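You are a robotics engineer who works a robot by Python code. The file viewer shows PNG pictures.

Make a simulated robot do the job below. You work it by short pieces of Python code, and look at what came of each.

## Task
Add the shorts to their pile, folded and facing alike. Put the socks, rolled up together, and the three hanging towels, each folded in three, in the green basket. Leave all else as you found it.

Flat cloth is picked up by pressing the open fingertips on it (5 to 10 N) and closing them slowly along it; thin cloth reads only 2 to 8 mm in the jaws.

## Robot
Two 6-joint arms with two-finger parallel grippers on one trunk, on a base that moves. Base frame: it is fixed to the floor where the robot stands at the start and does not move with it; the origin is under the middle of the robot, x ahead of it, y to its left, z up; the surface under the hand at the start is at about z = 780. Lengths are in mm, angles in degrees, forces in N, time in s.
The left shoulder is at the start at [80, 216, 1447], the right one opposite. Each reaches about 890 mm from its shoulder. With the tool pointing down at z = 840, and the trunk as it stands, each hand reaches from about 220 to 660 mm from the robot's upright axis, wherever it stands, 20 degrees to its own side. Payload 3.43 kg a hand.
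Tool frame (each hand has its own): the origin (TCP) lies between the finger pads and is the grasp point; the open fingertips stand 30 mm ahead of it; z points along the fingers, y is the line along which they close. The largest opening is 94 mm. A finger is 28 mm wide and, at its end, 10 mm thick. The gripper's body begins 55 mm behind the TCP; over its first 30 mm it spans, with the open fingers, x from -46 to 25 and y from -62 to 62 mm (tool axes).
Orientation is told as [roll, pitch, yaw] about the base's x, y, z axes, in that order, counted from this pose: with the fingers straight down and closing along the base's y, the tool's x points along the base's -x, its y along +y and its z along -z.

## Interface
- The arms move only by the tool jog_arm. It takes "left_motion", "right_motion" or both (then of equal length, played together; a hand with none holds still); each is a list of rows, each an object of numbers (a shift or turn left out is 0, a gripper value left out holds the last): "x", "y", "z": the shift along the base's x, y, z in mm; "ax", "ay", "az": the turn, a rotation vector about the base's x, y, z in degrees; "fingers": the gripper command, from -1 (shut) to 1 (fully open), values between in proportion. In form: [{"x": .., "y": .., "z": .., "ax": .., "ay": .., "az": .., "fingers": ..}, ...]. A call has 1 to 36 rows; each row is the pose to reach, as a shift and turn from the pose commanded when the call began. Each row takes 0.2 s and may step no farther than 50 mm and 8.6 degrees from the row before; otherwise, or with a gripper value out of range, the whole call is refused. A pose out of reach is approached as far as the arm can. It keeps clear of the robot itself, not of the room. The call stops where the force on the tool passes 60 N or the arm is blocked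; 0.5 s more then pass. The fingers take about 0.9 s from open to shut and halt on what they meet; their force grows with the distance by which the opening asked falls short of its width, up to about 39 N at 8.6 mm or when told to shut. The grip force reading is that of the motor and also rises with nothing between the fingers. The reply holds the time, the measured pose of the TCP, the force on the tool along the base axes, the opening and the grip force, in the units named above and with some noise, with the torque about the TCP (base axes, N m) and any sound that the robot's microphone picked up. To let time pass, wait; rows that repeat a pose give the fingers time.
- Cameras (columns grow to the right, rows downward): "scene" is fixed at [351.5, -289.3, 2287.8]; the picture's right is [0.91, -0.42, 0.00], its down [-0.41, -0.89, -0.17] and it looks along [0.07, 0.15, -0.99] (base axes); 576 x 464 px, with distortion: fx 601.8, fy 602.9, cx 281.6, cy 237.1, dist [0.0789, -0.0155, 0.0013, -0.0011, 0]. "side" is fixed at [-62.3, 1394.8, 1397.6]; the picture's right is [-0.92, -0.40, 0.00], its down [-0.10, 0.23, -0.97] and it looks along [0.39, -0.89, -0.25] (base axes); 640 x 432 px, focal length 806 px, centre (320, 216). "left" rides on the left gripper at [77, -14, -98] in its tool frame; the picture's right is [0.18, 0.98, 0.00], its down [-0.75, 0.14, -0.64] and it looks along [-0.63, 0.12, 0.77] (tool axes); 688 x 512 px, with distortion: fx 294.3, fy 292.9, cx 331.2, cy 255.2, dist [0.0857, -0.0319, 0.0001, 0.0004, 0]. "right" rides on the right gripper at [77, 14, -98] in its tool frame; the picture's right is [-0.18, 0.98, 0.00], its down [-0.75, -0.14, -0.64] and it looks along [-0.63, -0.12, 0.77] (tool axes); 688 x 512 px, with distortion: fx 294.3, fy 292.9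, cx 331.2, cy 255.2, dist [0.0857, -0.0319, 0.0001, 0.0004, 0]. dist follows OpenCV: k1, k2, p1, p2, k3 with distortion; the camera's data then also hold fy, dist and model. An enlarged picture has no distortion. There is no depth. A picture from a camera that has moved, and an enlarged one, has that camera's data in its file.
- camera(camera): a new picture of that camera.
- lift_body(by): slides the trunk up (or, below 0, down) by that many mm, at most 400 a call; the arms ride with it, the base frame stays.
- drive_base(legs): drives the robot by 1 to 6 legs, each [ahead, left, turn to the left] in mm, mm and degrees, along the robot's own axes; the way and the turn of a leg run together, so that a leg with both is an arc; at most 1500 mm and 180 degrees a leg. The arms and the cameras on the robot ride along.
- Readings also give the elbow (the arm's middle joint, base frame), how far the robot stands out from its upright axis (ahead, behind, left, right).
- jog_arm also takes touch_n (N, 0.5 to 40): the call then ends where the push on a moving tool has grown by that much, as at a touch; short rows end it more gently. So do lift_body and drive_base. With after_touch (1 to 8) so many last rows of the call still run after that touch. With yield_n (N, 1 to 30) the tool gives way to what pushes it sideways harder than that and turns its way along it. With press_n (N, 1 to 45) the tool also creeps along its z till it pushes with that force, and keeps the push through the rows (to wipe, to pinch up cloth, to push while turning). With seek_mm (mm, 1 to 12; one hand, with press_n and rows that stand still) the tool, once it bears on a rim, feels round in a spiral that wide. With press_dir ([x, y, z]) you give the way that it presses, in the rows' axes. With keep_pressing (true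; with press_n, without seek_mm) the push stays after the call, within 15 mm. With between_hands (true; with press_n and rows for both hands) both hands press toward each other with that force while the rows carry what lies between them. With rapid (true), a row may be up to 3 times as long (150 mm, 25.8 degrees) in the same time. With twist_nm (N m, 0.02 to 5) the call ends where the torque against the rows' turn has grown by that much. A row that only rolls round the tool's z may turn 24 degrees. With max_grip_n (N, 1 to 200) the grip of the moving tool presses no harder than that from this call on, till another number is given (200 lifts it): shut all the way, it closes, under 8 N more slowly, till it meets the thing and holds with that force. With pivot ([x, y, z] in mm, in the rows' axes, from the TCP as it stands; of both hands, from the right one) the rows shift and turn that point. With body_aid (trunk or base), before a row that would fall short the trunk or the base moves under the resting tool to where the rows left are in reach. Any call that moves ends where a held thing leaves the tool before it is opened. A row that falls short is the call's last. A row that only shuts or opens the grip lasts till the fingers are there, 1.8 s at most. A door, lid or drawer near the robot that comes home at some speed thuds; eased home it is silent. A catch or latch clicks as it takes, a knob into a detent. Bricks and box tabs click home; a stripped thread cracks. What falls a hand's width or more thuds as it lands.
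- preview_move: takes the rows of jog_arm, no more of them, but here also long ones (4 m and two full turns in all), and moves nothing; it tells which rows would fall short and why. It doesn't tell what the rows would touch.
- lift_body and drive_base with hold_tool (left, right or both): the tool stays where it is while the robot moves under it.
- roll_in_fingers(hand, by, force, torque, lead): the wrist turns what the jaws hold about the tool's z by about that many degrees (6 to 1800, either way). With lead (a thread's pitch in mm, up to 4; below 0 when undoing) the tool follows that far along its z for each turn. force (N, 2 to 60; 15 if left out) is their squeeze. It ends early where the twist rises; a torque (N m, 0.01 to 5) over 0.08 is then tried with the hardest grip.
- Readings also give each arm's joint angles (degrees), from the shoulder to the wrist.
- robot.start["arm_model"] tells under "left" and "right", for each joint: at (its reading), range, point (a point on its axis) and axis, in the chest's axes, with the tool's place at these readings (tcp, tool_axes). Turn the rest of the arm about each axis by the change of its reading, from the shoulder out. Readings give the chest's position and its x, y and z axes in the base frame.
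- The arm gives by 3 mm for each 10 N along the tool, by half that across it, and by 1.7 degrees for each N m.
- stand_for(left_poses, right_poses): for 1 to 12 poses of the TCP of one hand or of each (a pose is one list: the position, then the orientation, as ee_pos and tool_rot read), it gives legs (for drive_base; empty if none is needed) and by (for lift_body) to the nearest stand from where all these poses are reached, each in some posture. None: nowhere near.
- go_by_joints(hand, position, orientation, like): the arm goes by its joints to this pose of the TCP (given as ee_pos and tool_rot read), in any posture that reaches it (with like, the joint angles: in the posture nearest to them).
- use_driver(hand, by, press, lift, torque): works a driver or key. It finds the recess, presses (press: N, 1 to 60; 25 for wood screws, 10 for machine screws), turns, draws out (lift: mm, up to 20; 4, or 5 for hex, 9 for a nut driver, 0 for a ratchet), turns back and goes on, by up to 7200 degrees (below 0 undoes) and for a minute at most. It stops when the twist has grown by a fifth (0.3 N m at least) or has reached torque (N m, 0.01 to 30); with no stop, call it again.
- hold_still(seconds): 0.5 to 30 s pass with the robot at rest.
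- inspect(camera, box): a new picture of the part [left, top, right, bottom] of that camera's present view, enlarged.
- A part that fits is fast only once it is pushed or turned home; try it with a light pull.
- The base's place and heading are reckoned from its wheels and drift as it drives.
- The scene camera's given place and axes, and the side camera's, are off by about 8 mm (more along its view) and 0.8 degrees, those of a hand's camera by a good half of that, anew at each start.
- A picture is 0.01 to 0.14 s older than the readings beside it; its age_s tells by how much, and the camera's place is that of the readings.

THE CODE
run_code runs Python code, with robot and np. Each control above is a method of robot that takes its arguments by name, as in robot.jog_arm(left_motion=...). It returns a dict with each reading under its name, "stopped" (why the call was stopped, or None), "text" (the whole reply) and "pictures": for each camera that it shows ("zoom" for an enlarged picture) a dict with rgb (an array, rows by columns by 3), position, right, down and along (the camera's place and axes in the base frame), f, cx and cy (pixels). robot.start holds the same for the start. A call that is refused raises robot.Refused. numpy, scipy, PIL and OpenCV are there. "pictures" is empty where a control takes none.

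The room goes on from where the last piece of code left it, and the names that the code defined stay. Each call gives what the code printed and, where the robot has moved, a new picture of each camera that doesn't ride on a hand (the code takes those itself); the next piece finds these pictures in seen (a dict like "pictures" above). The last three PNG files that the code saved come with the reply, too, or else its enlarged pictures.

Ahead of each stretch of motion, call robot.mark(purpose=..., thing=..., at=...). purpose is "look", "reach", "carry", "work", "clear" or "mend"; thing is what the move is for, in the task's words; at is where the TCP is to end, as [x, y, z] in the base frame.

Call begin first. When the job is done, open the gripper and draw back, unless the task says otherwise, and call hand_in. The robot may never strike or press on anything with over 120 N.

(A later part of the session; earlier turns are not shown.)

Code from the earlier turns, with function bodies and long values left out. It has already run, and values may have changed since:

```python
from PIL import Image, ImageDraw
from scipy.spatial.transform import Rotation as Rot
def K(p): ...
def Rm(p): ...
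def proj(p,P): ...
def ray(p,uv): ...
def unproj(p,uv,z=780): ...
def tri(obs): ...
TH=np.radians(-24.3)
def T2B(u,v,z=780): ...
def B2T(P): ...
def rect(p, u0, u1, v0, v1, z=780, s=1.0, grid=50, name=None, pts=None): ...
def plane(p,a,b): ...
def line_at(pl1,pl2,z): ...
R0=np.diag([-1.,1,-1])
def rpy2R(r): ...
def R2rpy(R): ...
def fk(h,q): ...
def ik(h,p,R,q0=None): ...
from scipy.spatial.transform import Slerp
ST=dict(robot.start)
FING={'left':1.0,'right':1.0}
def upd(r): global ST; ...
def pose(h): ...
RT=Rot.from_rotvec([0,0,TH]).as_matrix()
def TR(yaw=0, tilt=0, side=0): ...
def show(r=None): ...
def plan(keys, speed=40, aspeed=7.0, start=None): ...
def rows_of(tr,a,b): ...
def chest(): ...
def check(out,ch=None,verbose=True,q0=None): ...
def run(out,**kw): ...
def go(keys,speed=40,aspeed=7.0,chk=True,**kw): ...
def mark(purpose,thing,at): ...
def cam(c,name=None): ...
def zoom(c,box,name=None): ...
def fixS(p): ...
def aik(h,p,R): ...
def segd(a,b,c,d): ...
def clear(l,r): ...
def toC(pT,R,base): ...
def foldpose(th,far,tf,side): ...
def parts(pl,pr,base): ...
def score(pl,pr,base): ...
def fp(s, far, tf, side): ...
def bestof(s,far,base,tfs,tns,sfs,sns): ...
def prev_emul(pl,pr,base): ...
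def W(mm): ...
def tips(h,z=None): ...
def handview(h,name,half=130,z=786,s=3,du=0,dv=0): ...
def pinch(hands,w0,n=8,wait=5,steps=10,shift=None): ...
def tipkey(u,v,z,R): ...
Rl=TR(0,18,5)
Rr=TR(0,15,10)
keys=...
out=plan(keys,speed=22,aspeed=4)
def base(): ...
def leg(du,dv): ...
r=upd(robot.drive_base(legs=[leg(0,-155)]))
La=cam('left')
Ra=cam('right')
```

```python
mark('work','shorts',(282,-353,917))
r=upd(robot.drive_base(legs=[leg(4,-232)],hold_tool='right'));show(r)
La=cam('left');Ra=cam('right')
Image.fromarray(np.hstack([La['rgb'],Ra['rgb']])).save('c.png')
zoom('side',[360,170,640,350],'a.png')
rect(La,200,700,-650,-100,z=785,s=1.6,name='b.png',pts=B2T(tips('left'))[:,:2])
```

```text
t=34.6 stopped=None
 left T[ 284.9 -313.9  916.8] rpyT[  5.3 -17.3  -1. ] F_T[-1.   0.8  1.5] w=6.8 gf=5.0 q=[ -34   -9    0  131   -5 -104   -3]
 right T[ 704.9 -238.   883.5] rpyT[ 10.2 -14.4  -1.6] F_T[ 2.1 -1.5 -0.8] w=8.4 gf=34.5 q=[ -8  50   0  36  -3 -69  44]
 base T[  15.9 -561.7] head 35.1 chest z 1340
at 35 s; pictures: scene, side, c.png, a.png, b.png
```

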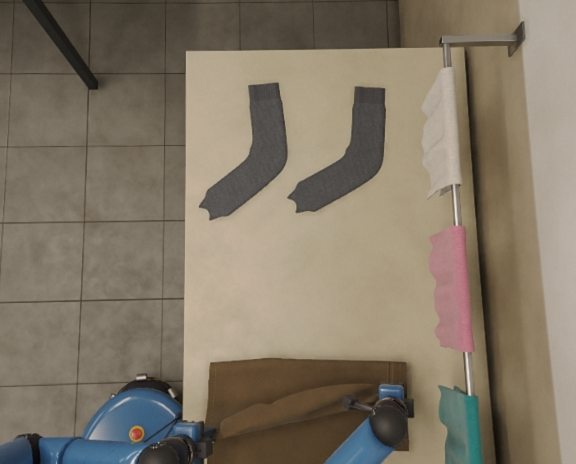

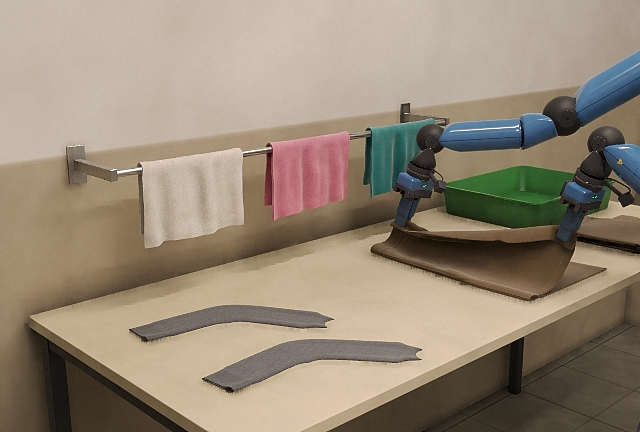

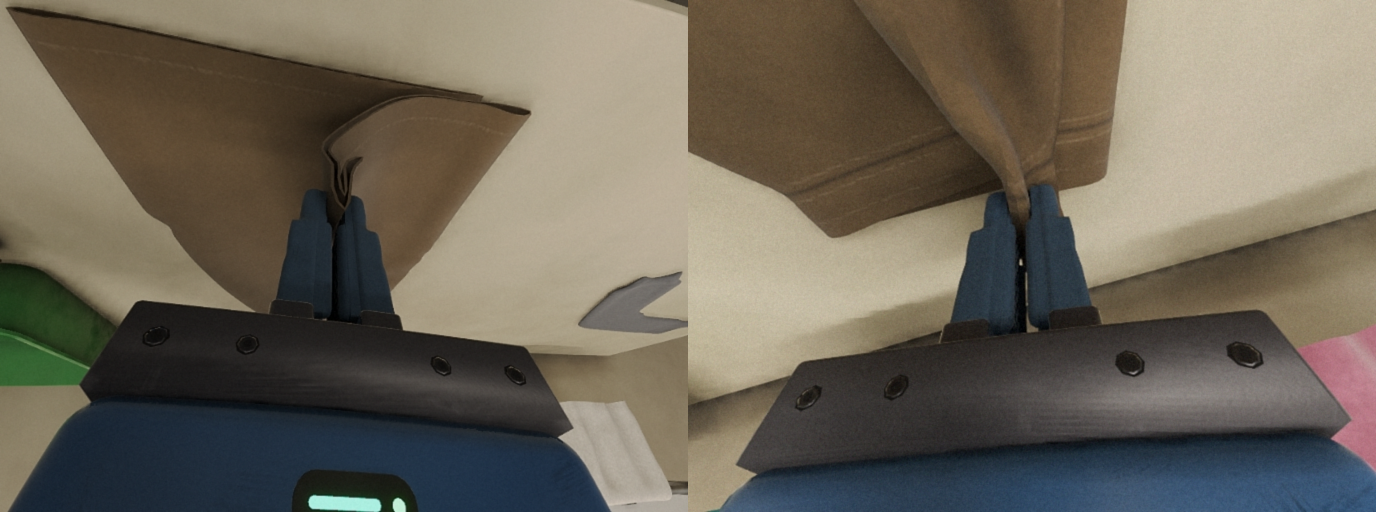

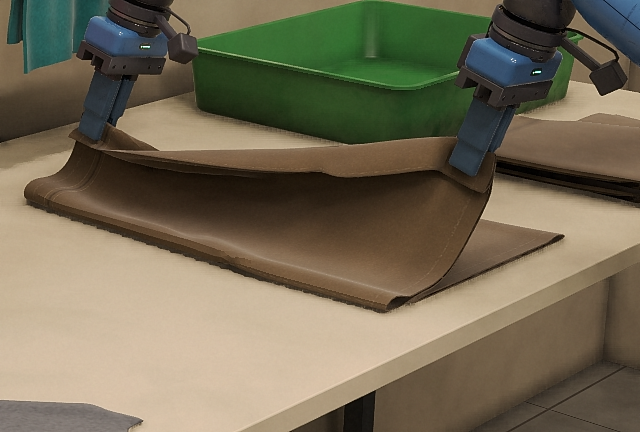

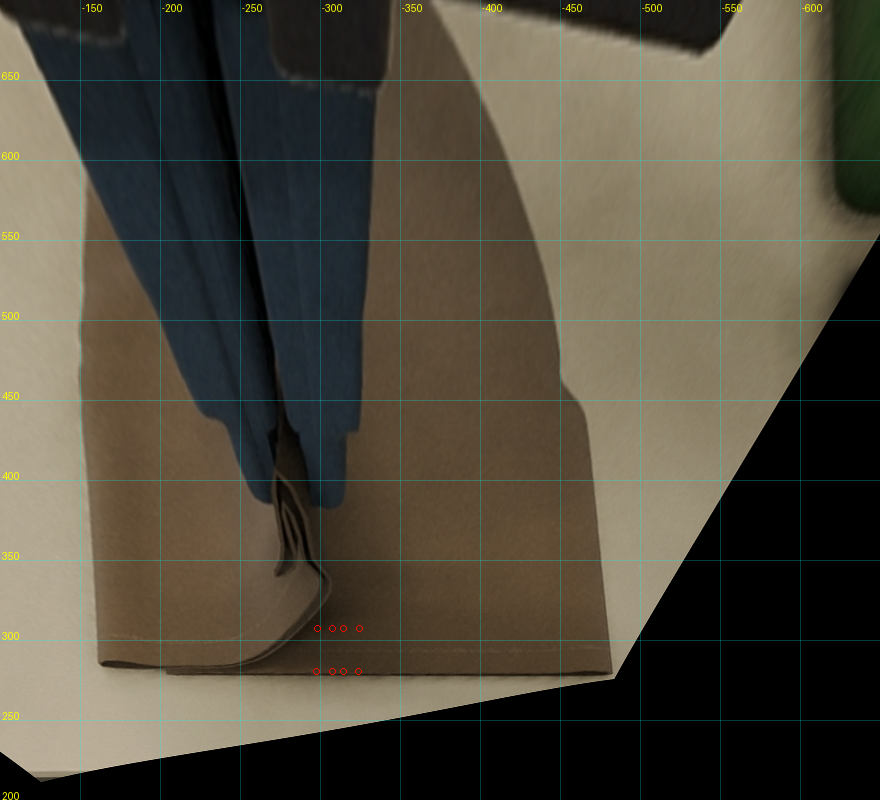

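```python
rect(Ra,560,820,-480,-100,z=787,s=2.2,grid=20,name='a.png',pts=B2T(tips('right'))[:,:2])
def prev(out):
    N=len(next(iter(out.values()))[0])-1
    return robot.preview_move(**{h+'_motion':rows_of(out[h],0,min(N,36)) for h in out})['text']
for sl,tl in((15,0),(25,0),(25,10),(35,10)):
    Rl=TR(0,tl,sl);Rr=TR(0,14,30)
    keys={'left':[(tipkey(303,-385,850,TR(0,10,10)),TR(0,10,10),-1),(tipkey(305,-412,800,Rl),Rl,-1)],
      'right':[(tipkey(713,-268,838,TR(0,14,20)),TR(0,14,20),-1),(tipkey(714,-285,803,Rr),Rr,-1)]}
    out=plan(keys,speed=18,aspeed=4);check(out);print(prev(out))
```

```text
left rows 9 ik err max 0.0 at 7 qmin [ -56.   -9.    0.  101.  -15. -110.   -3.] qmax [ -34.    4.    0.  131.   -5. -104.   17.] elbow zmin 976
right rows 9 ik err max 0.0 at 3 qmin [ -8.  33.   0.  36.  -3. -71.  26.] qmax [  3.  50.   0.  55.  20. -59.  44.] elbow zmin 1057
arm-arm min 135 at 9
every row is in reach
left rows 10 ik err max 0.0 at 9 qmin [ -61.   -9.    0.   96.  -24. -112.   -3.] qmax [ -34.    6.    0.  131.   -5. -104.   19.] elbow zmin 976
right rows 10 ik err max 0.0 at 10 qmin [ -8.  33.   0.  36.  -3. -70.  26.] qmax [  3.  50.   0.  55.  20. -59.  44.] elbow zmin 1057
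arm-arm min 115 at 10
left hand would fall short: row 8, 9, 10 (row 8: the arm would meet the robot's body; short by 6.0 mm and 2.0 degrees; no clear posture reaches the last pose from here; it does with the base -100.0 mm ahead and 0.0 to the left; it does with the tool turned by [-14.0, 6.0, 0.0] degrees about the base axes; with body_aid the robot looks for a place from which the rows are in reach)
left rows 9 ik err max 0.0 at 1 qmin [ -64.   -9.    0.  102.  -28. -108.   -3.] qmax [ -34.    0.    0.  131.   -5. -104.   23.] elbow zmin 976
right rows 9 ik err max 0.0 at 3 qmin [ -8.  33.   0.  36.  -3. -71.  26.] qmax [  3.  50.   0.  55.  20. -59.  44.] elbow zmin 1057
arm-arm min 149 at 9
left hand would fall short: row 8, 9 (row 8: the arm would meet the robot's body; short by 7.0 mm and 2.0 degrees; no clear posture reaches the last pose from here; it does with the base -100.0 mm ahead and 0.0 to the left; it does with the tool turned by [-13.0, 7.0, -3.0] degrees about the base axes; with body_aid the robot looks for a place from which the rows are in reach)
left rows 12 ik err max 0.0 at 7 qmin [ -69.   -9.    0.   95.  -36. -108.   -3.] qmax [ -34.    3.    0.  131.   -5. -104.   25.] elbow zmin 976
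right rows 12 ik err max 0.0 at 3 qmin [ -8.  33.   0.  36.  -3. -70.  26.] qmax [  3.  50.   0.  56.  20. -59.  44.] elbow zmin 1057
arm-arm min 142 at 10
left hand would fall short: row 9, 10, 11, 12 (row 9: the arm would meet the robot's body; short by 10.0 mm and 4.0 degrees; no clear posture reaches the last pose from here; it does with the base -100.0 mm ahead and 0.0 to the left; it does with the tool turned by [-26.0, 14.0, -5.0] degrees about the base axes; with body_aid the robot looks for a place from which the rows are in reach)
at 35 s; pictures: scene, side, a.png
```

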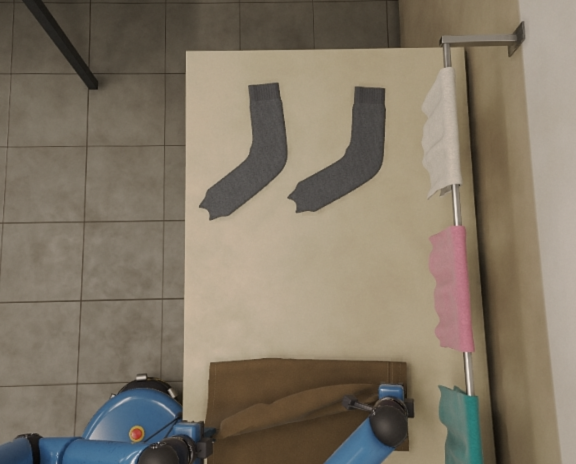

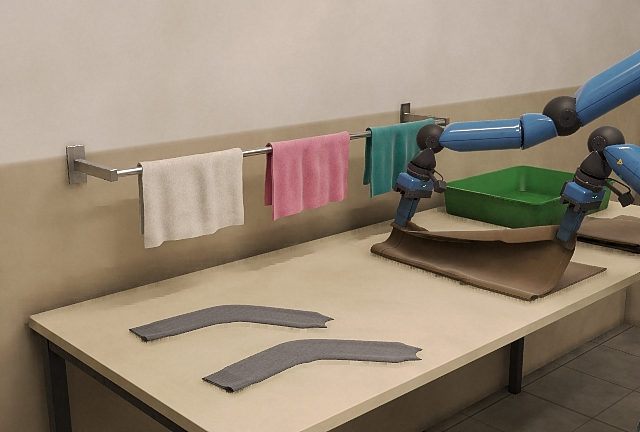

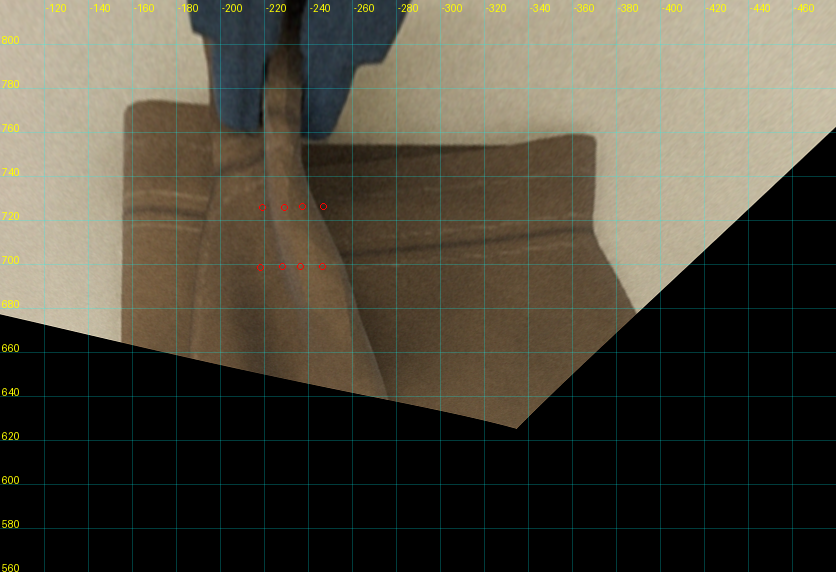

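```python
Rl=TR(0,0,15);Rr=TR(0,16,30)
keys={'left':[(tipkey(303,-385,850,TR(0,10,10)),TR(0,10,10),-1),(tipkey(305,-414,800,Rl),Rl,-1)],
      'right':[(tipkey(720,-274,838,TR(0,15,20)),TR(0,15,20),-1),(tipkey(725,-298,805,Rr),Rr,-1)]}
out=plan(keys,speed=16,aspeed=4);print(prev(out))
mark('work','shorts',keys['right'][-1][0])
r=run(out);show(r)
La=cam('left');Ra=cam('right')
Image.fromarray(np.hstack([La['rgb'],Ra['rgb']])).save('c.png')
zoom('side',[360,170,640,350],'a.png')
```

```text
every row is in reach
t=37.5 stopped=None
 left T[ 304.7 -422.2  829.5] rpyT[14.9 -0.1 -0. ] F_T[ 0.7 -0.6  1.1] w=6.8 gf=4.7 q=[ -56    4    0  101  -15 -110   17]
 right T[ 717.  -313.9  830.4] rpyT[ 30.7 -15.3  -4.3] F_T[ 1.4 -0.8 -1.3] w=8.4 gf=34.5 q=[  4  32   0  55  20 -59  25]
 base T[  15.9 -561.8] head 35.1 chest z 1340
at 38 s; pictures: scene, side, c.png, a.png
```

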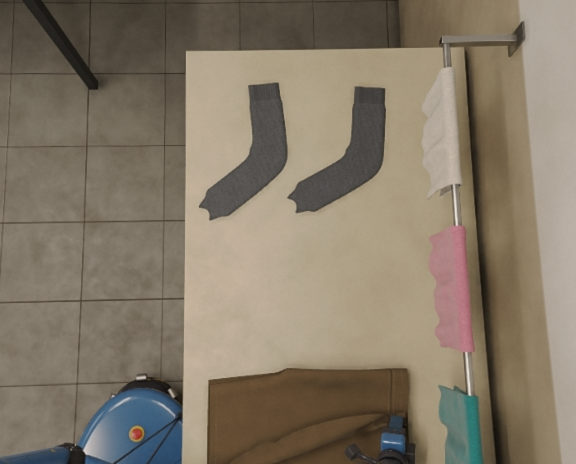

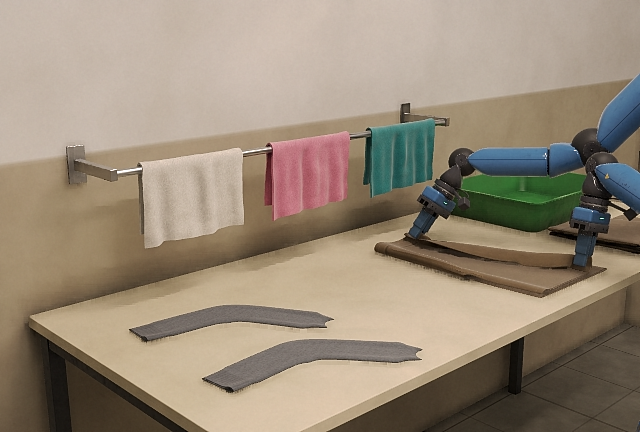

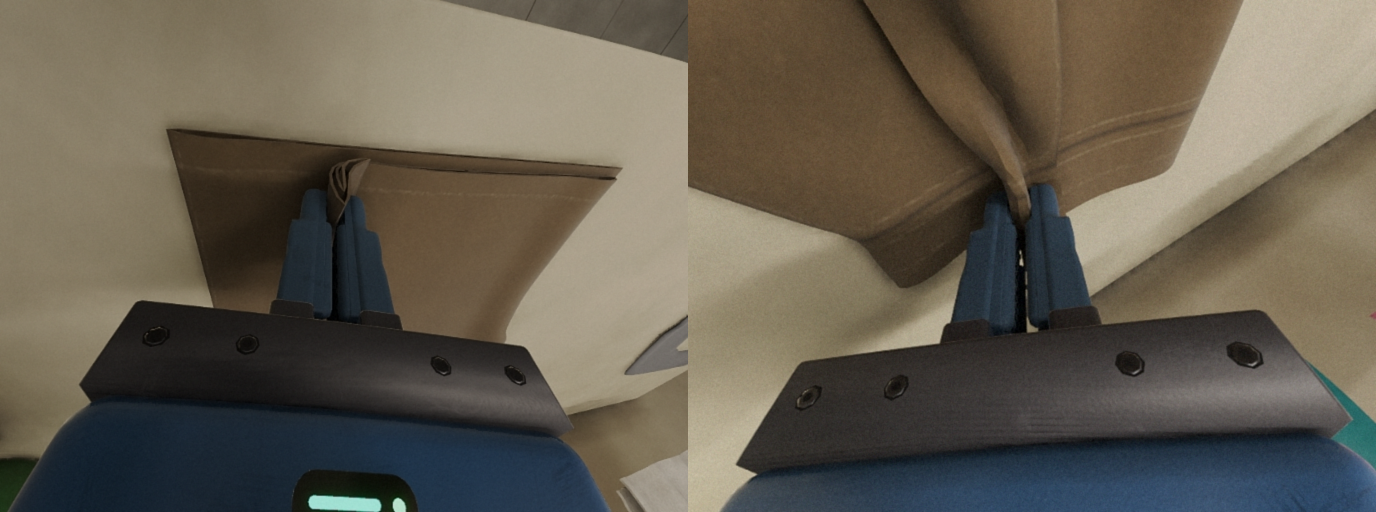

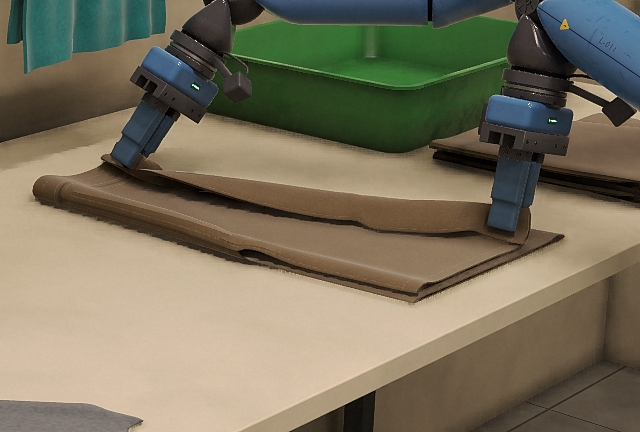

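```python
keys={'left':[((303,-424,832),None,W(40),3),((302,-428,895),TR(0,8,8),W(60))],
      'right':[((716,-317,835),None,W(40),3),((700,-335,900),TR(0,16,15),W(60))]}
out=plan(keys,speed=20,aspeed=4);print(prev(out))
mark('clear','shorts',keys['right'][-1][0])
r=run(out);show(r)
La=cam('left');Ra=cam('right')
Image.fromarray(np.hstack([La['rgb'],Ra['rgb']])).save('c.png')
zoom('side',[360,170,640,350],'a.png')
```

```text
every row is in reach
t=40.3 stopped=None
 left T[ 301.5 -428.4  894.9] rpyT[ 8.3 -7.7 -0.5] F_T[-0.9  0.6  0.6] w=59.7 gf=0.0 q=[ -55    1    0  117  -11 -113   16]
 right T[ 699.8 -335.   900. ] rpyT[ 15.7 -15.9  -2.4] F_T[1.8 0.1 0.3] w=59.7 gf=0.1 q=[  0  31   0  72   3 -82  35]
 base T[  15.9 -561.8] head 35.1 chest z 1340
at 40 s; pictures: scene, side, c.png, a.png
```

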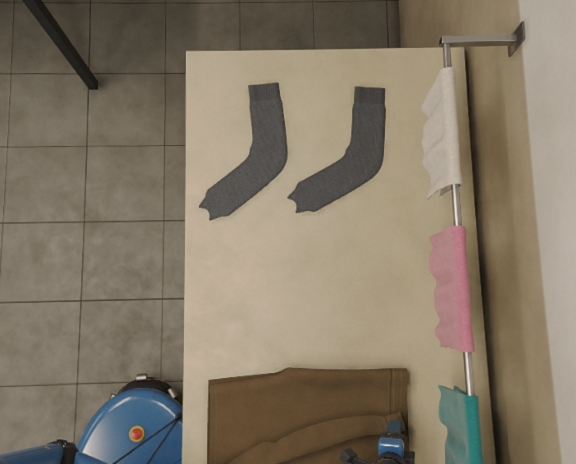

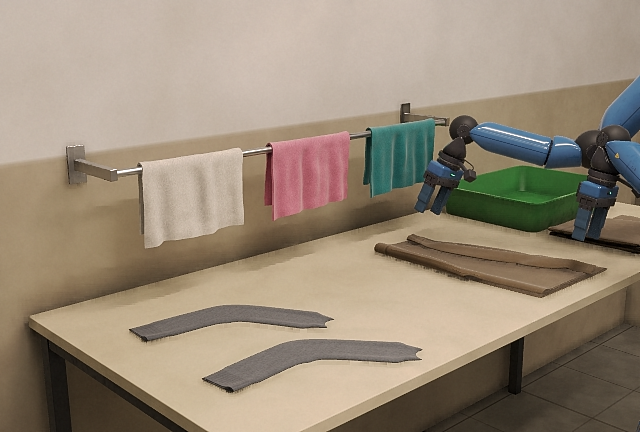

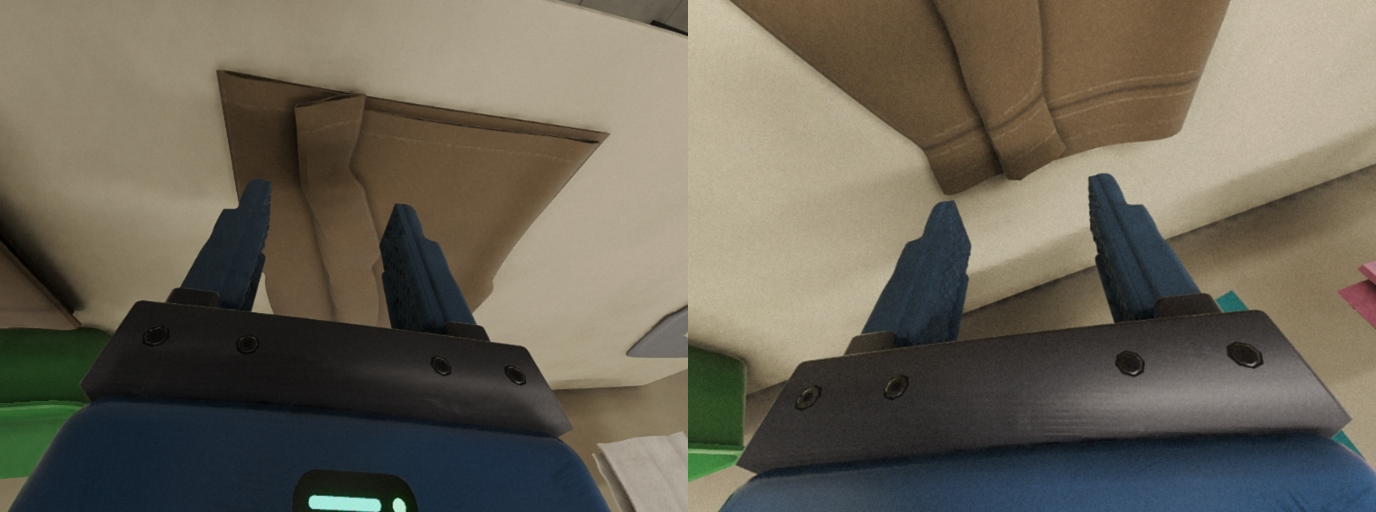

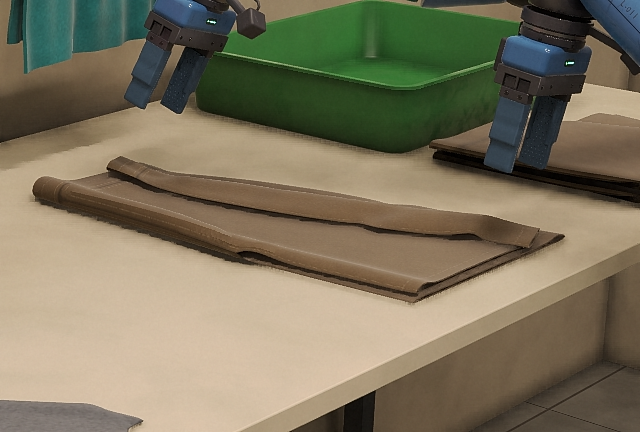

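```python
S4=fixS(seen['scene'])
rect(La,230,620,-540,-130,z=797,s=2.2,grid=20,name='a.png')
rect(Ra,540,820,-480,-120,z=800,s=2.2,grid=20,name='b.png')
Zs=zoom('side',[470,235,610,305],'c.png')
```

```text
at 40 s; pictures: a.png, b.png, c.png
```

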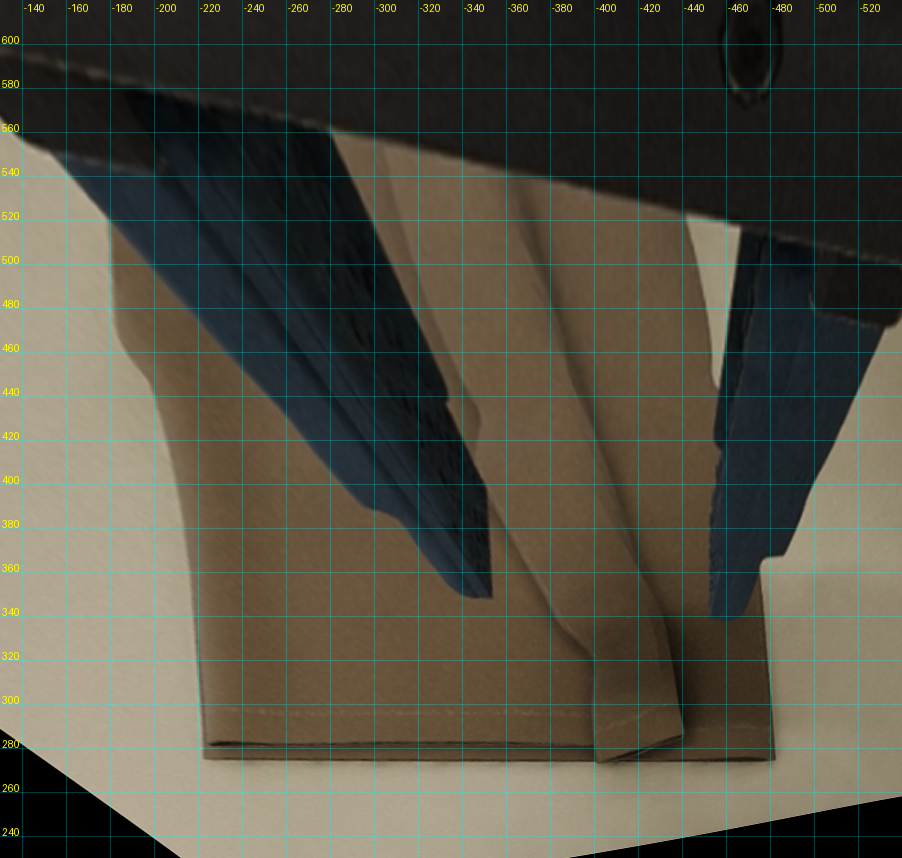

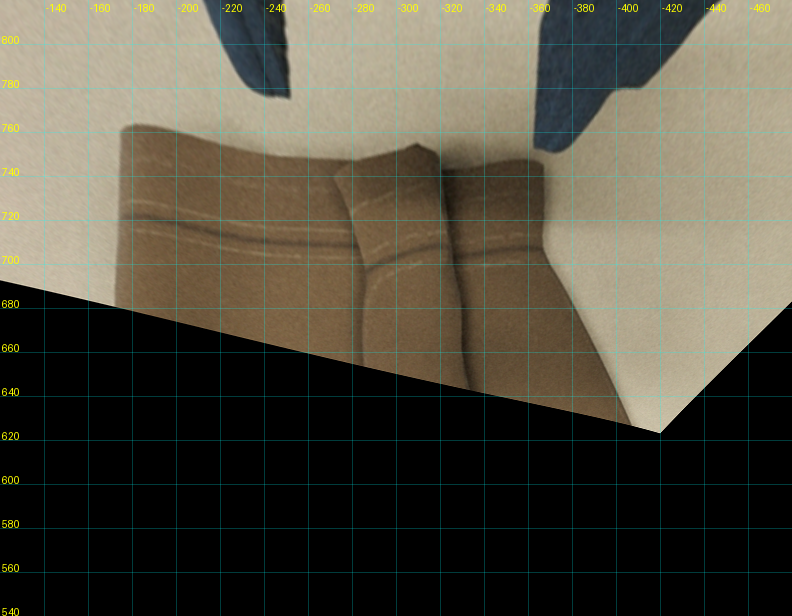

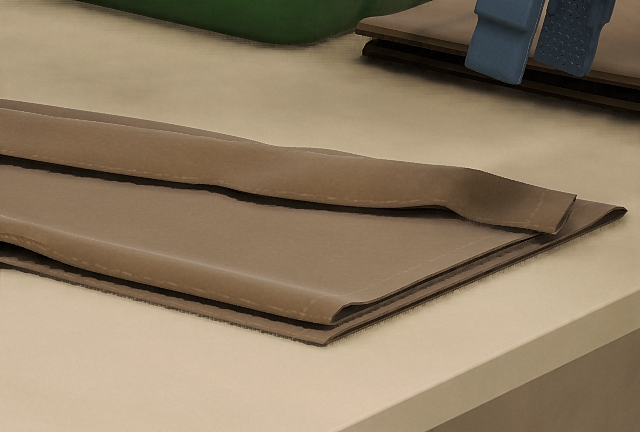

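```python
for nm,a,b in(('low outer',(218,71),(626,210)),('low inner',(609,134),(326,342)),('top inner',(598,141),(335,317)),('flap corner',(365,95),(555,231)),('flap crease',(297,104),(576,196)),('flap kink',(351,163),(447,205))):
    X,e=tri([(La,a),(Zs,b)]);print(nm,np.round(B2T(X),1),e)
def TRy(yaw,tilt,side):
    # yaw applied last: tilt/side are in the yawed axes
    return RT@Rot.from_rotvec([0,0,np.radians(yaw)]).as_matrix()@Rot.from_rotvec(np.radians([side,0,0])).as_matrix()@Rot.from_rotvec(np.radians([0,-tilt,0])).as_matrix()@R0
def fkey(p,R,y):
    # TCP such that tool point (0,y,30) is at table point p
    return tuple(np.array(p)-(RT.T@R)@np.array([0,y,30]))
def sweep(e,yaw,tilt,w,sides=(-30,-30,-25,-15,-12),z0=791):
    d=np.array([np.sin(np.radians(yaw)),-np.cos(np.radians(yaw))]);e=np.array(e,float);ks=[]
    for (s,z),sd in zip(((-28,z0+22),(-18,z0),(14,z0+1),(55,z0+38),(115,z0+14)),sides):
        R=TRy(yaw,tilt,sd);ks.append((fkey(np.r_[e+s*d,z],R,40+7),R,W(80)))
    return ks
keys={'left':sweep((385,-358),17,0,80),'right':sweep((630,-288),15,8,80)}
out=plan(keys,speed=22,aspeed=6);check(out);print(prev(out))
```

```text
low outer [ 271.3 -483.9  793. ] [array([ -4.7, -12. ]), array([-9.8, -3.7])]
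low inner [ 274.4 -215.   787.3] [array([ 0.5, -6.7]), array([-7.3, -6.7])]
top inner [ 277.8 -228.   795.3] [array([ 0.4, -5.8]), array([-6. , -5.7])]
flap corner [ 267.  -404.9  801.2] [array([ -1.3, -11.1]), array([-9.5, -5.3])]
flap crease [ 275.8 -442.2  808.6] [array([-1.9, -8.3]), array([-6.9, -3.7])]
flap kink [ 317.4 -398.9  800. ] [array([0.4, 2.6]), array([2.9, 2.1])]
left rows 17 ik err max 0.0 at 1 qmin [ -55.    1.    0.   81.  -11. -113.   12.] qmax [-24.  21.   0. 117.  30. -95.  34.] elbow zmin 979
right rows 17 ik err max 63.4 at 17 qmin [-18.  31.   0.   2. -29. -93.  26.] qmax [  0.  63.   0.  72.   3. -73.  43.] elbow zmin 1050
arm-arm min 139 at 6
left hand would fall short: row 15, 16, 17 (row 15: the arm would meet the other arm; short by 14.0 mm and 1.0 degrees; the last pose is in reach with the trunk moved by 100.0 mm; with body_aid the robot looks for a place from which the rows are in reach)
right hand would fall short: row 9 (row 9: the arm is stretched; short by 21.0 mm and 1.0 degrees; another posture of the arm reaches the last pose; with body_aid the robot looks for a place from which the rows are in reach)
at 40 s; pictures: scene, side
```

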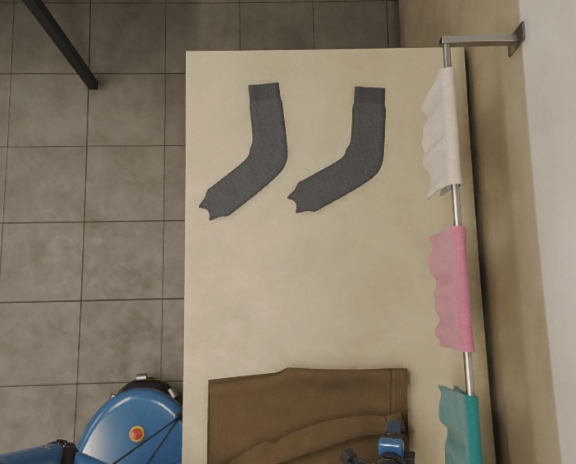

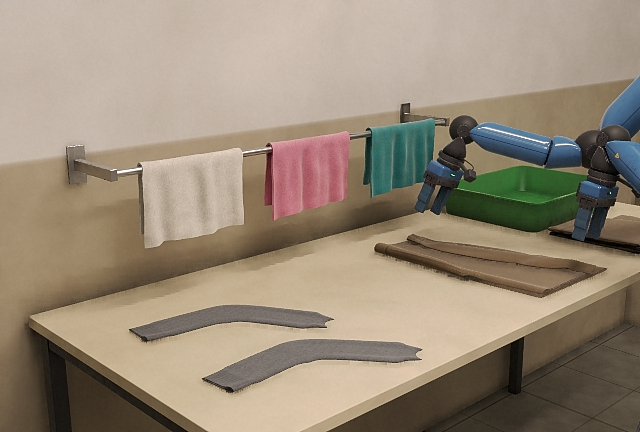

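```python
def emul(keys,bs,start=None):
    # check a key sequence for a hypothetical base pose (ub,vb,head,cz)
    txt=[]
    n=len(next(iter(keys.values())))
    c,A=chest();rows={}
    for h in keys:
        p0,Rn=pose(h);rows[h+'_motion']=[]
        for k in keys[h]:
            pc,Rc=toC(k[0],k[1],bs);d=c+A@pc-p0;w=Rot.from_matrix(A@Rc@Rn.T).as_rotvec(degrees=True)
            rows[h+'_motion'].append(dict(x=d[0],y=d[1],z=d[2],ax=w[0],ay=w[1],az=w[2]))
    return robot.preview_move(**rows)['text']
keys={'right':sweep((385,-358),17,0,80),'left':sweep((615,-290),15,5,80)}
for bs in((15,-240,-5,1340),(15,-280,-5,1340),(15,-240,0,1340),(15,-260,-12,1340)):
    print(bs,[round(score((a[0],a[1]),(b[0],b[1]),bs)) for a,b in zip(keys['left'],keys['right'])],emul(keys,bs))
```

```text
(15, -240, -5, 1340) [-3, 29, 43, 34, -999] left hand would fall short: row 5 (row 5: the arm is stretched; short by 15.0 mm and 1.0 degrees; the last pose is in reach with the trunk moved by -50.0 mm; with body_aid the robot looks for a place from which the rows are in reach)
(15, -280, -5, 1340) [-19, 13, 30, 22, 20] right hand would fall short: row 1 (row 1: joint 5 at its end (1 is at the shoulder); short by 19.0 mm and 4.0 degrees; another posture of the arm reaches the last pose; with body_aid the robot looks for a place from which the rows are in reach)
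(15, -240, 0, 1340) [-9, 25, 43, 34, -999] left hand would fall short: row 5 (row 5: the arm is stretched; short by 34.0 mm and 2.0 degrees; the last pose is in reach with the trunk moved by -350.0 mm; with body_aid the robot looks for a place from which the rows are in reach)
(15, -260, -12, 1340) [1, 21, 36, 32, 65] every row is in reach
at 40 s; pictures: scene, side
```

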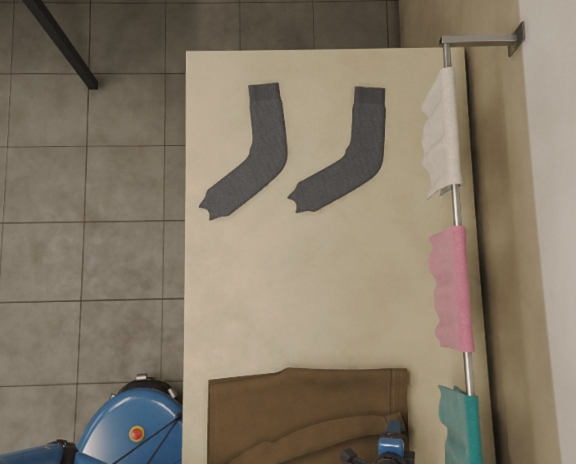

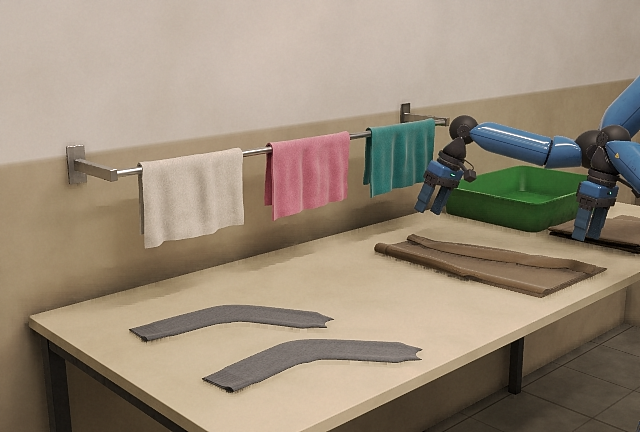

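```python
def via(pT,R,b_to,b_from=None):
    # pose to take now so that after the drive to b_to the tool is at (pT,R)
    if b_from is None: b_from=base()+(ST['chest position'][2],)
    pc,Rc=toC(pT,R,b_to);Rz=Rot.from_rotvec([0,0,np.radians(b_from[2])]).as_matrix()
    return tuple(Rz@pc+[b_from[0],b_from[1],b_from[3]]),RT@Rz@Rc
def arc(u,v,head):
    u0,v0,h0=base();d=np.radians(head-h0);a=np.radians(h0)+d/2;k=1 if abs(d)<1e-6 else (d/2)/np.sin(d/2)
    du,dv=u-u0,v-v0
    return [float(k*(du*np.cos(a)+dv*np.sin(a))),float(k*(-du*np.sin(a)+dv*np.cos(a))),float(head-h0)]
bs=(15,-250,-12,1340)
sw={'right':sweep((385,-358),17,0,80),'left':sweep((615,-290),15,5,80)}
pl=via(np.array(sw['left'][0][0])+[0,0,35],sw['left'][0][1],bs);pr=via(np.array(sw['right'][0][0])+[0,-15,25],TRy(17,4,-27),bs)
print(np.round(pl[0]),np.round(pr[0]))
mid=lambda a,b,t=.5:Slerp([0,1],Rot.from_matrix([a,b]))(t).as_matrix()
keys={'left':[((370,-250,890),mid(pose('left')[1],pl[1],.6),W(80)),(pl[0],pl[1],W(80))],
      'right':[((580,-450,895),mid(pose('right')[1],pr[1],.5),W(80)),(pr[0],pr[1],W(80))]}
out=plan(keys);check(out);print(prev(out));print(arc(15,-250,-12))
```

```text
[ 450. -151.  898.] [ 356. -374.  888.]
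left rows 14 ik err max 0.0 at 1 qmin [ -55.   -0.    0.   92.  -11. -113.   15.] qmax [ -6.  17.   0. 118.  22. -88.  38.] elbow zmin 978
right rows 14 ik err max 0.0 at 9 qmin [ -44.   -1.    0.   72.  -30. -113.   -4.] qmax [  2.  31.   0. 117.   3. -82.  35.] elbow zmin 977
arm-arm min 152 at 0
every row is in reach
[63.31114507013546, 314.47693800738017, -47.1]
at 40 s; pictures: scene, side
```

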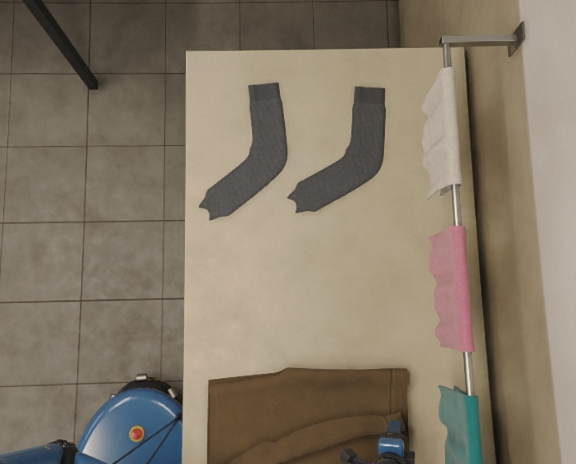

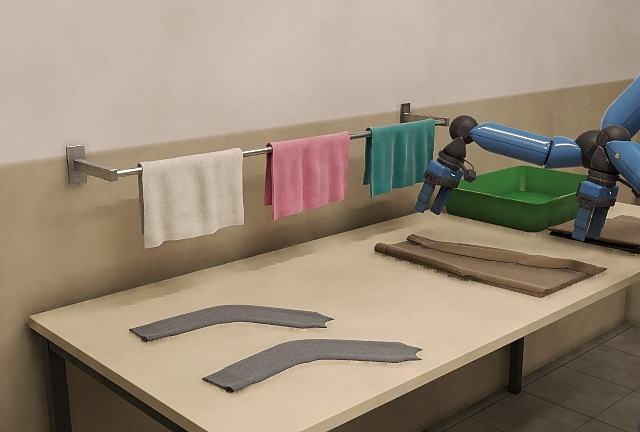

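```python
mark('mend','shorts',np.array(sw['left'][0][0])+[0,0,35])
r=run(out);show(r)
r=upd(robot.drive_base(legs=[arc(15,-250,-12)]));show(r)
La=cam('left');Ra=cam('right')
rect(La,480,820,-480,-120,z=798,s=2,grid=20,name='a.png',pts=B2T(tips('left'))[:,:2])
rect(Ra,250,600,-520,-160,z=798,s=2,grid=20,name='b.png',pts=B2T(tips('right'))[:,:2])
Image.fromarray(np.hstack([La['rgb'],Ra['rgb']])).save('c.png')
```

```text
t=43.7 stopped=None
 left T[ 451.2 -151.1  897.6] rpyT[-30.2  -4.7  64.4] F_T[0.9 0.1 0.6] w=79.8 gf=0.2 q=[ -6  17   0  92  22 -87  38]
 right T[ 356.2 -373.7  888.1] rpyT[-27.1  -3.4  65.8] F_T[ 1.8 -0.7 -1.2] w=79.8 gf=0.0 q=[ -44    2    0  112  -30 -114    2]
 base T[  15.9 -561.8] head 35.1 chest z 1340
t=46.4 stopped=None
 left T[ 611.4 -311.1  897.5] rpyT[-30.2  -4.7  16.1] F_T[ 0.3 -1.1  2.1] w=79.8 gf=0.0 q=[ -6  17   0  92  22 -87  37]
 right T[ 381.7 -388.2  887.7] rpyT[-27.2  -3.4  17.6] F_T[ 1.7 -2.2  1.1] w=79.8 gf=0.1 q=[ -44    2    0  112  -30 -114    2]
 base T[  12.4 -256.7] head -13.2 chest z 1340
at 46 s; pictures: scene, side, a.png, b.png, c.png
```

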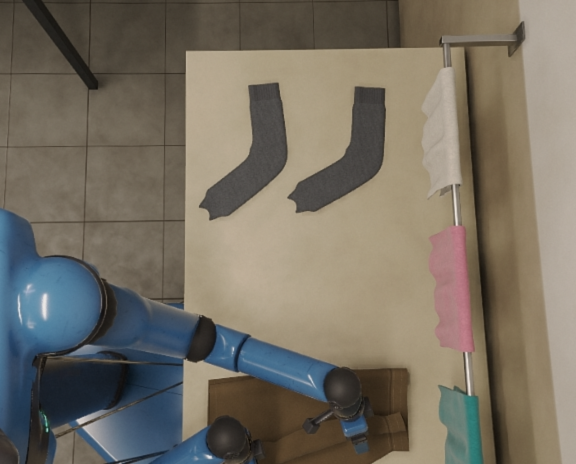

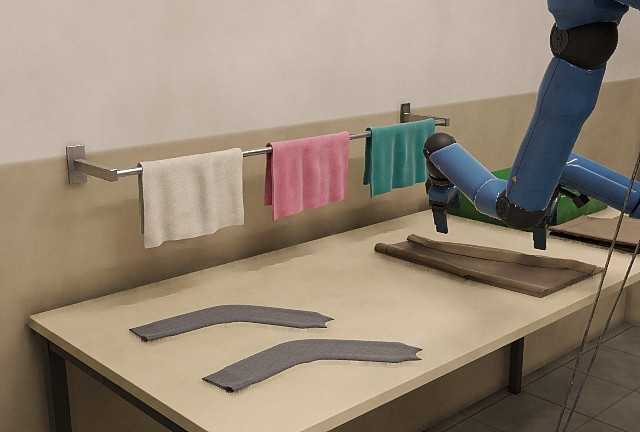

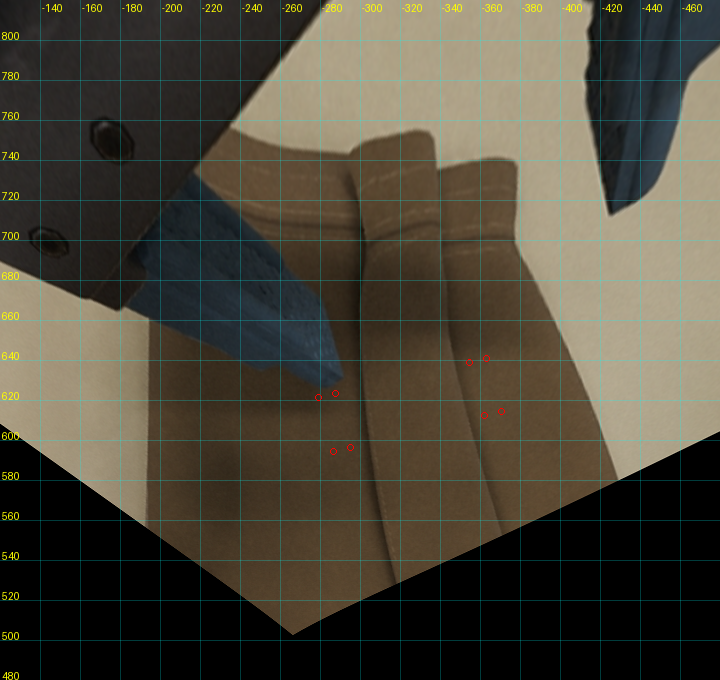

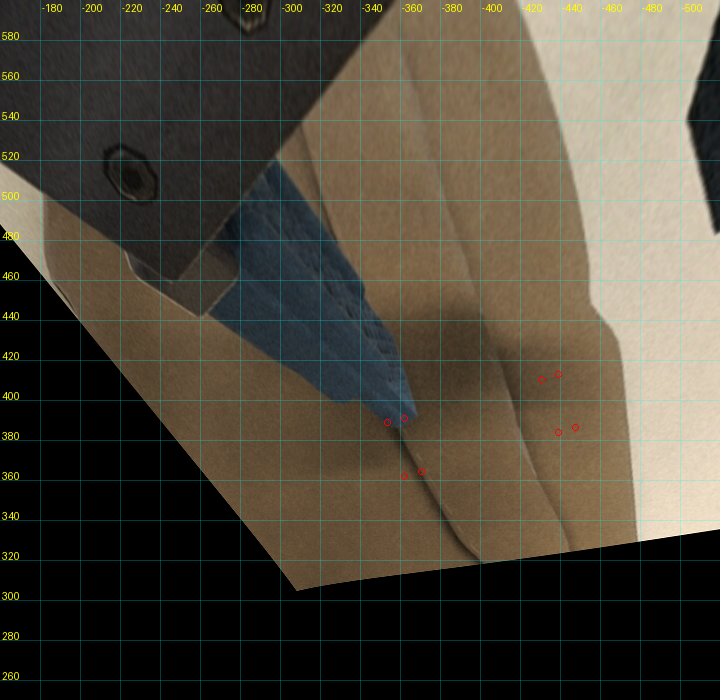

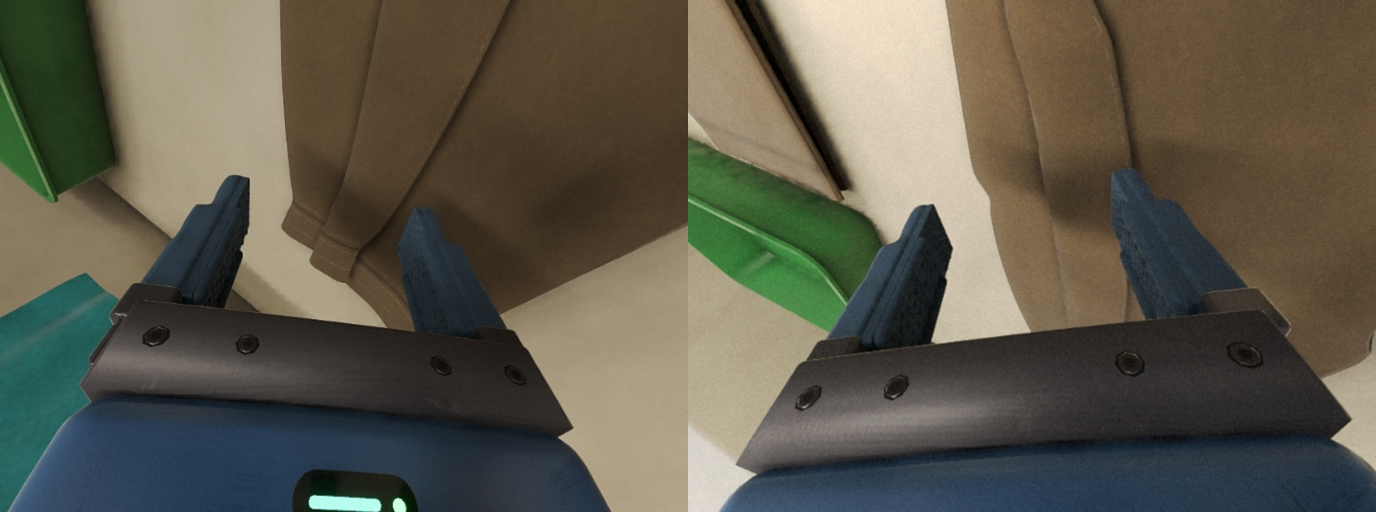

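```python
sw={'right':sweep((380,-362),17,0,80,z0=790),'left':sweep((628,-300),12,5,80,z0=790)}
out=plan({h:sw[h][1:3] for h in sw},speed=14,aspeed=4);print(prev(out))
mark('mend','shorts',sw['left'][2][0])
r=run(out);show(r)
La=cam('left');Ra=cam('right')
Image.fromarray(np.hstack([La['rgb'],Ra['rgb']])).save('c.png')
zoom('side',[380,200,620,310],'a.png')
```

```text
every row is in reach
t=48.3 stopped=None
 left T[ 634.8 -343.5  837.6] rpyT[-25.1  -4.5  14.4] F_T[0.4 0.4 2.2] w=79.8 gf=0.0 q=[-10  24   0  73  17 -78  36]
 right T[ 393.3 -403.5  837.9] rpyT[-25.    0.   17.1] F_T[ 1.1 -0.7 -0.2] w=79.8 gf=0.2 q=[ -40    2    0  103  -26 -107    2]
 base T[  12.6 -256.3] head -13.2 chest z 1340
at 49 s; pictures: scene, side, c.png, a.png
```

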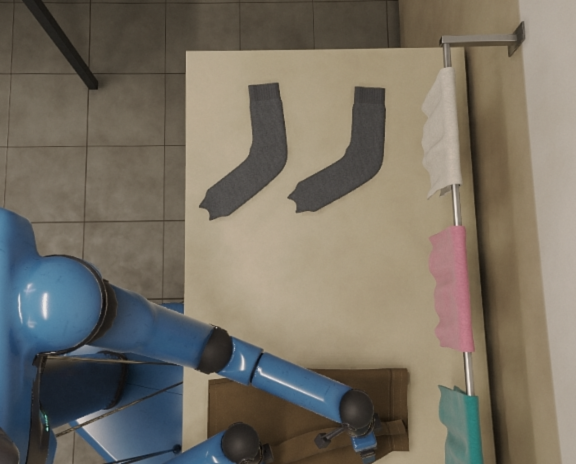

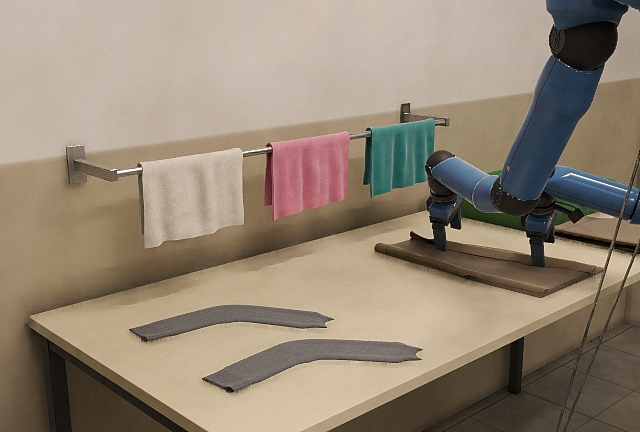

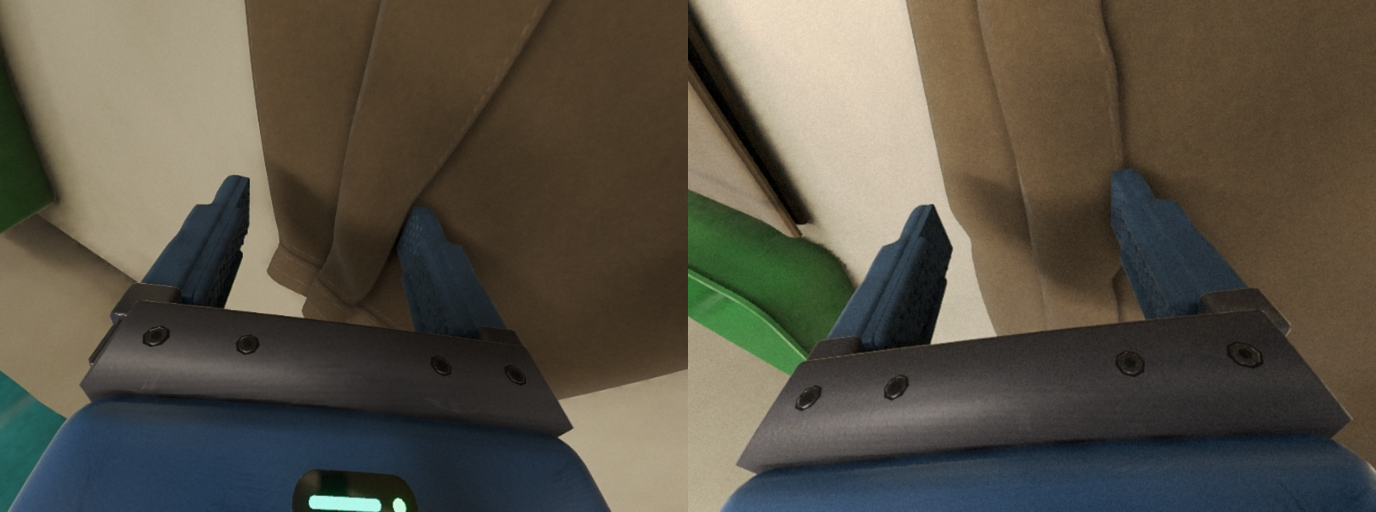

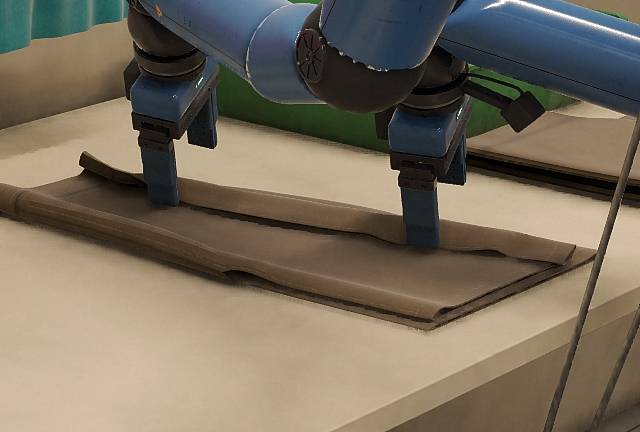

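```python
def sweep2(e,yaw,tilt,prof):
    d=np.array([np.sin(np.radians(yaw)),-np.cos(np.radians(yaw))]);e=np.array(e,float);ks=[]
    for s,z,sd in prof:
        R=TRy(yaw,tilt,sd);ks.append((fkey(np.r_[e+s*d,z],R,47),R,W(80)))
    return ks
keys={'right':sweep2((380,-362),17,0,((42,803,-25),(72,812,-22),(115,804,-18))),'left':sweep2((628,-300),10,6,((38,802,-25),(64,810,-22),(105,805,-18)))}
out=plan(keys,speed=12,aspeed=4);print(prev(out))
mark('mend','shorts',keys['left'][-1][0])
r=run(out);show(r)
La=cam('left');Ra=cam('right')
Image.fromarray(np.hstack([La['rgb'],Ra['rgb']])).save('c.png')
zoom('side',[380,200,620,310],'a.png')
```

```text
every row is in reach
t=51.2 stopped=None
 left T[ 649.  -438.1  848.4] rpyT[-18.2  -5.6  11.6] F_T[ 0.5 -1.   1.8] w=79.8 gf=0.0 q=[-20  38   0  51   9 -73  43]
 right T[ 423.5 -505.3  847.1] rpyT[-18.2  -0.1  17. ] F_T[-0.3 -2.4 -0.6] w=79.8 gf=0.2 q=[ -20    2    0  105  -18 -104  -16]
 base T[  12.6 -256.2] head -13.2 chest z 1340
at 51 s; pictures: scene, side, c.png, a.png
```

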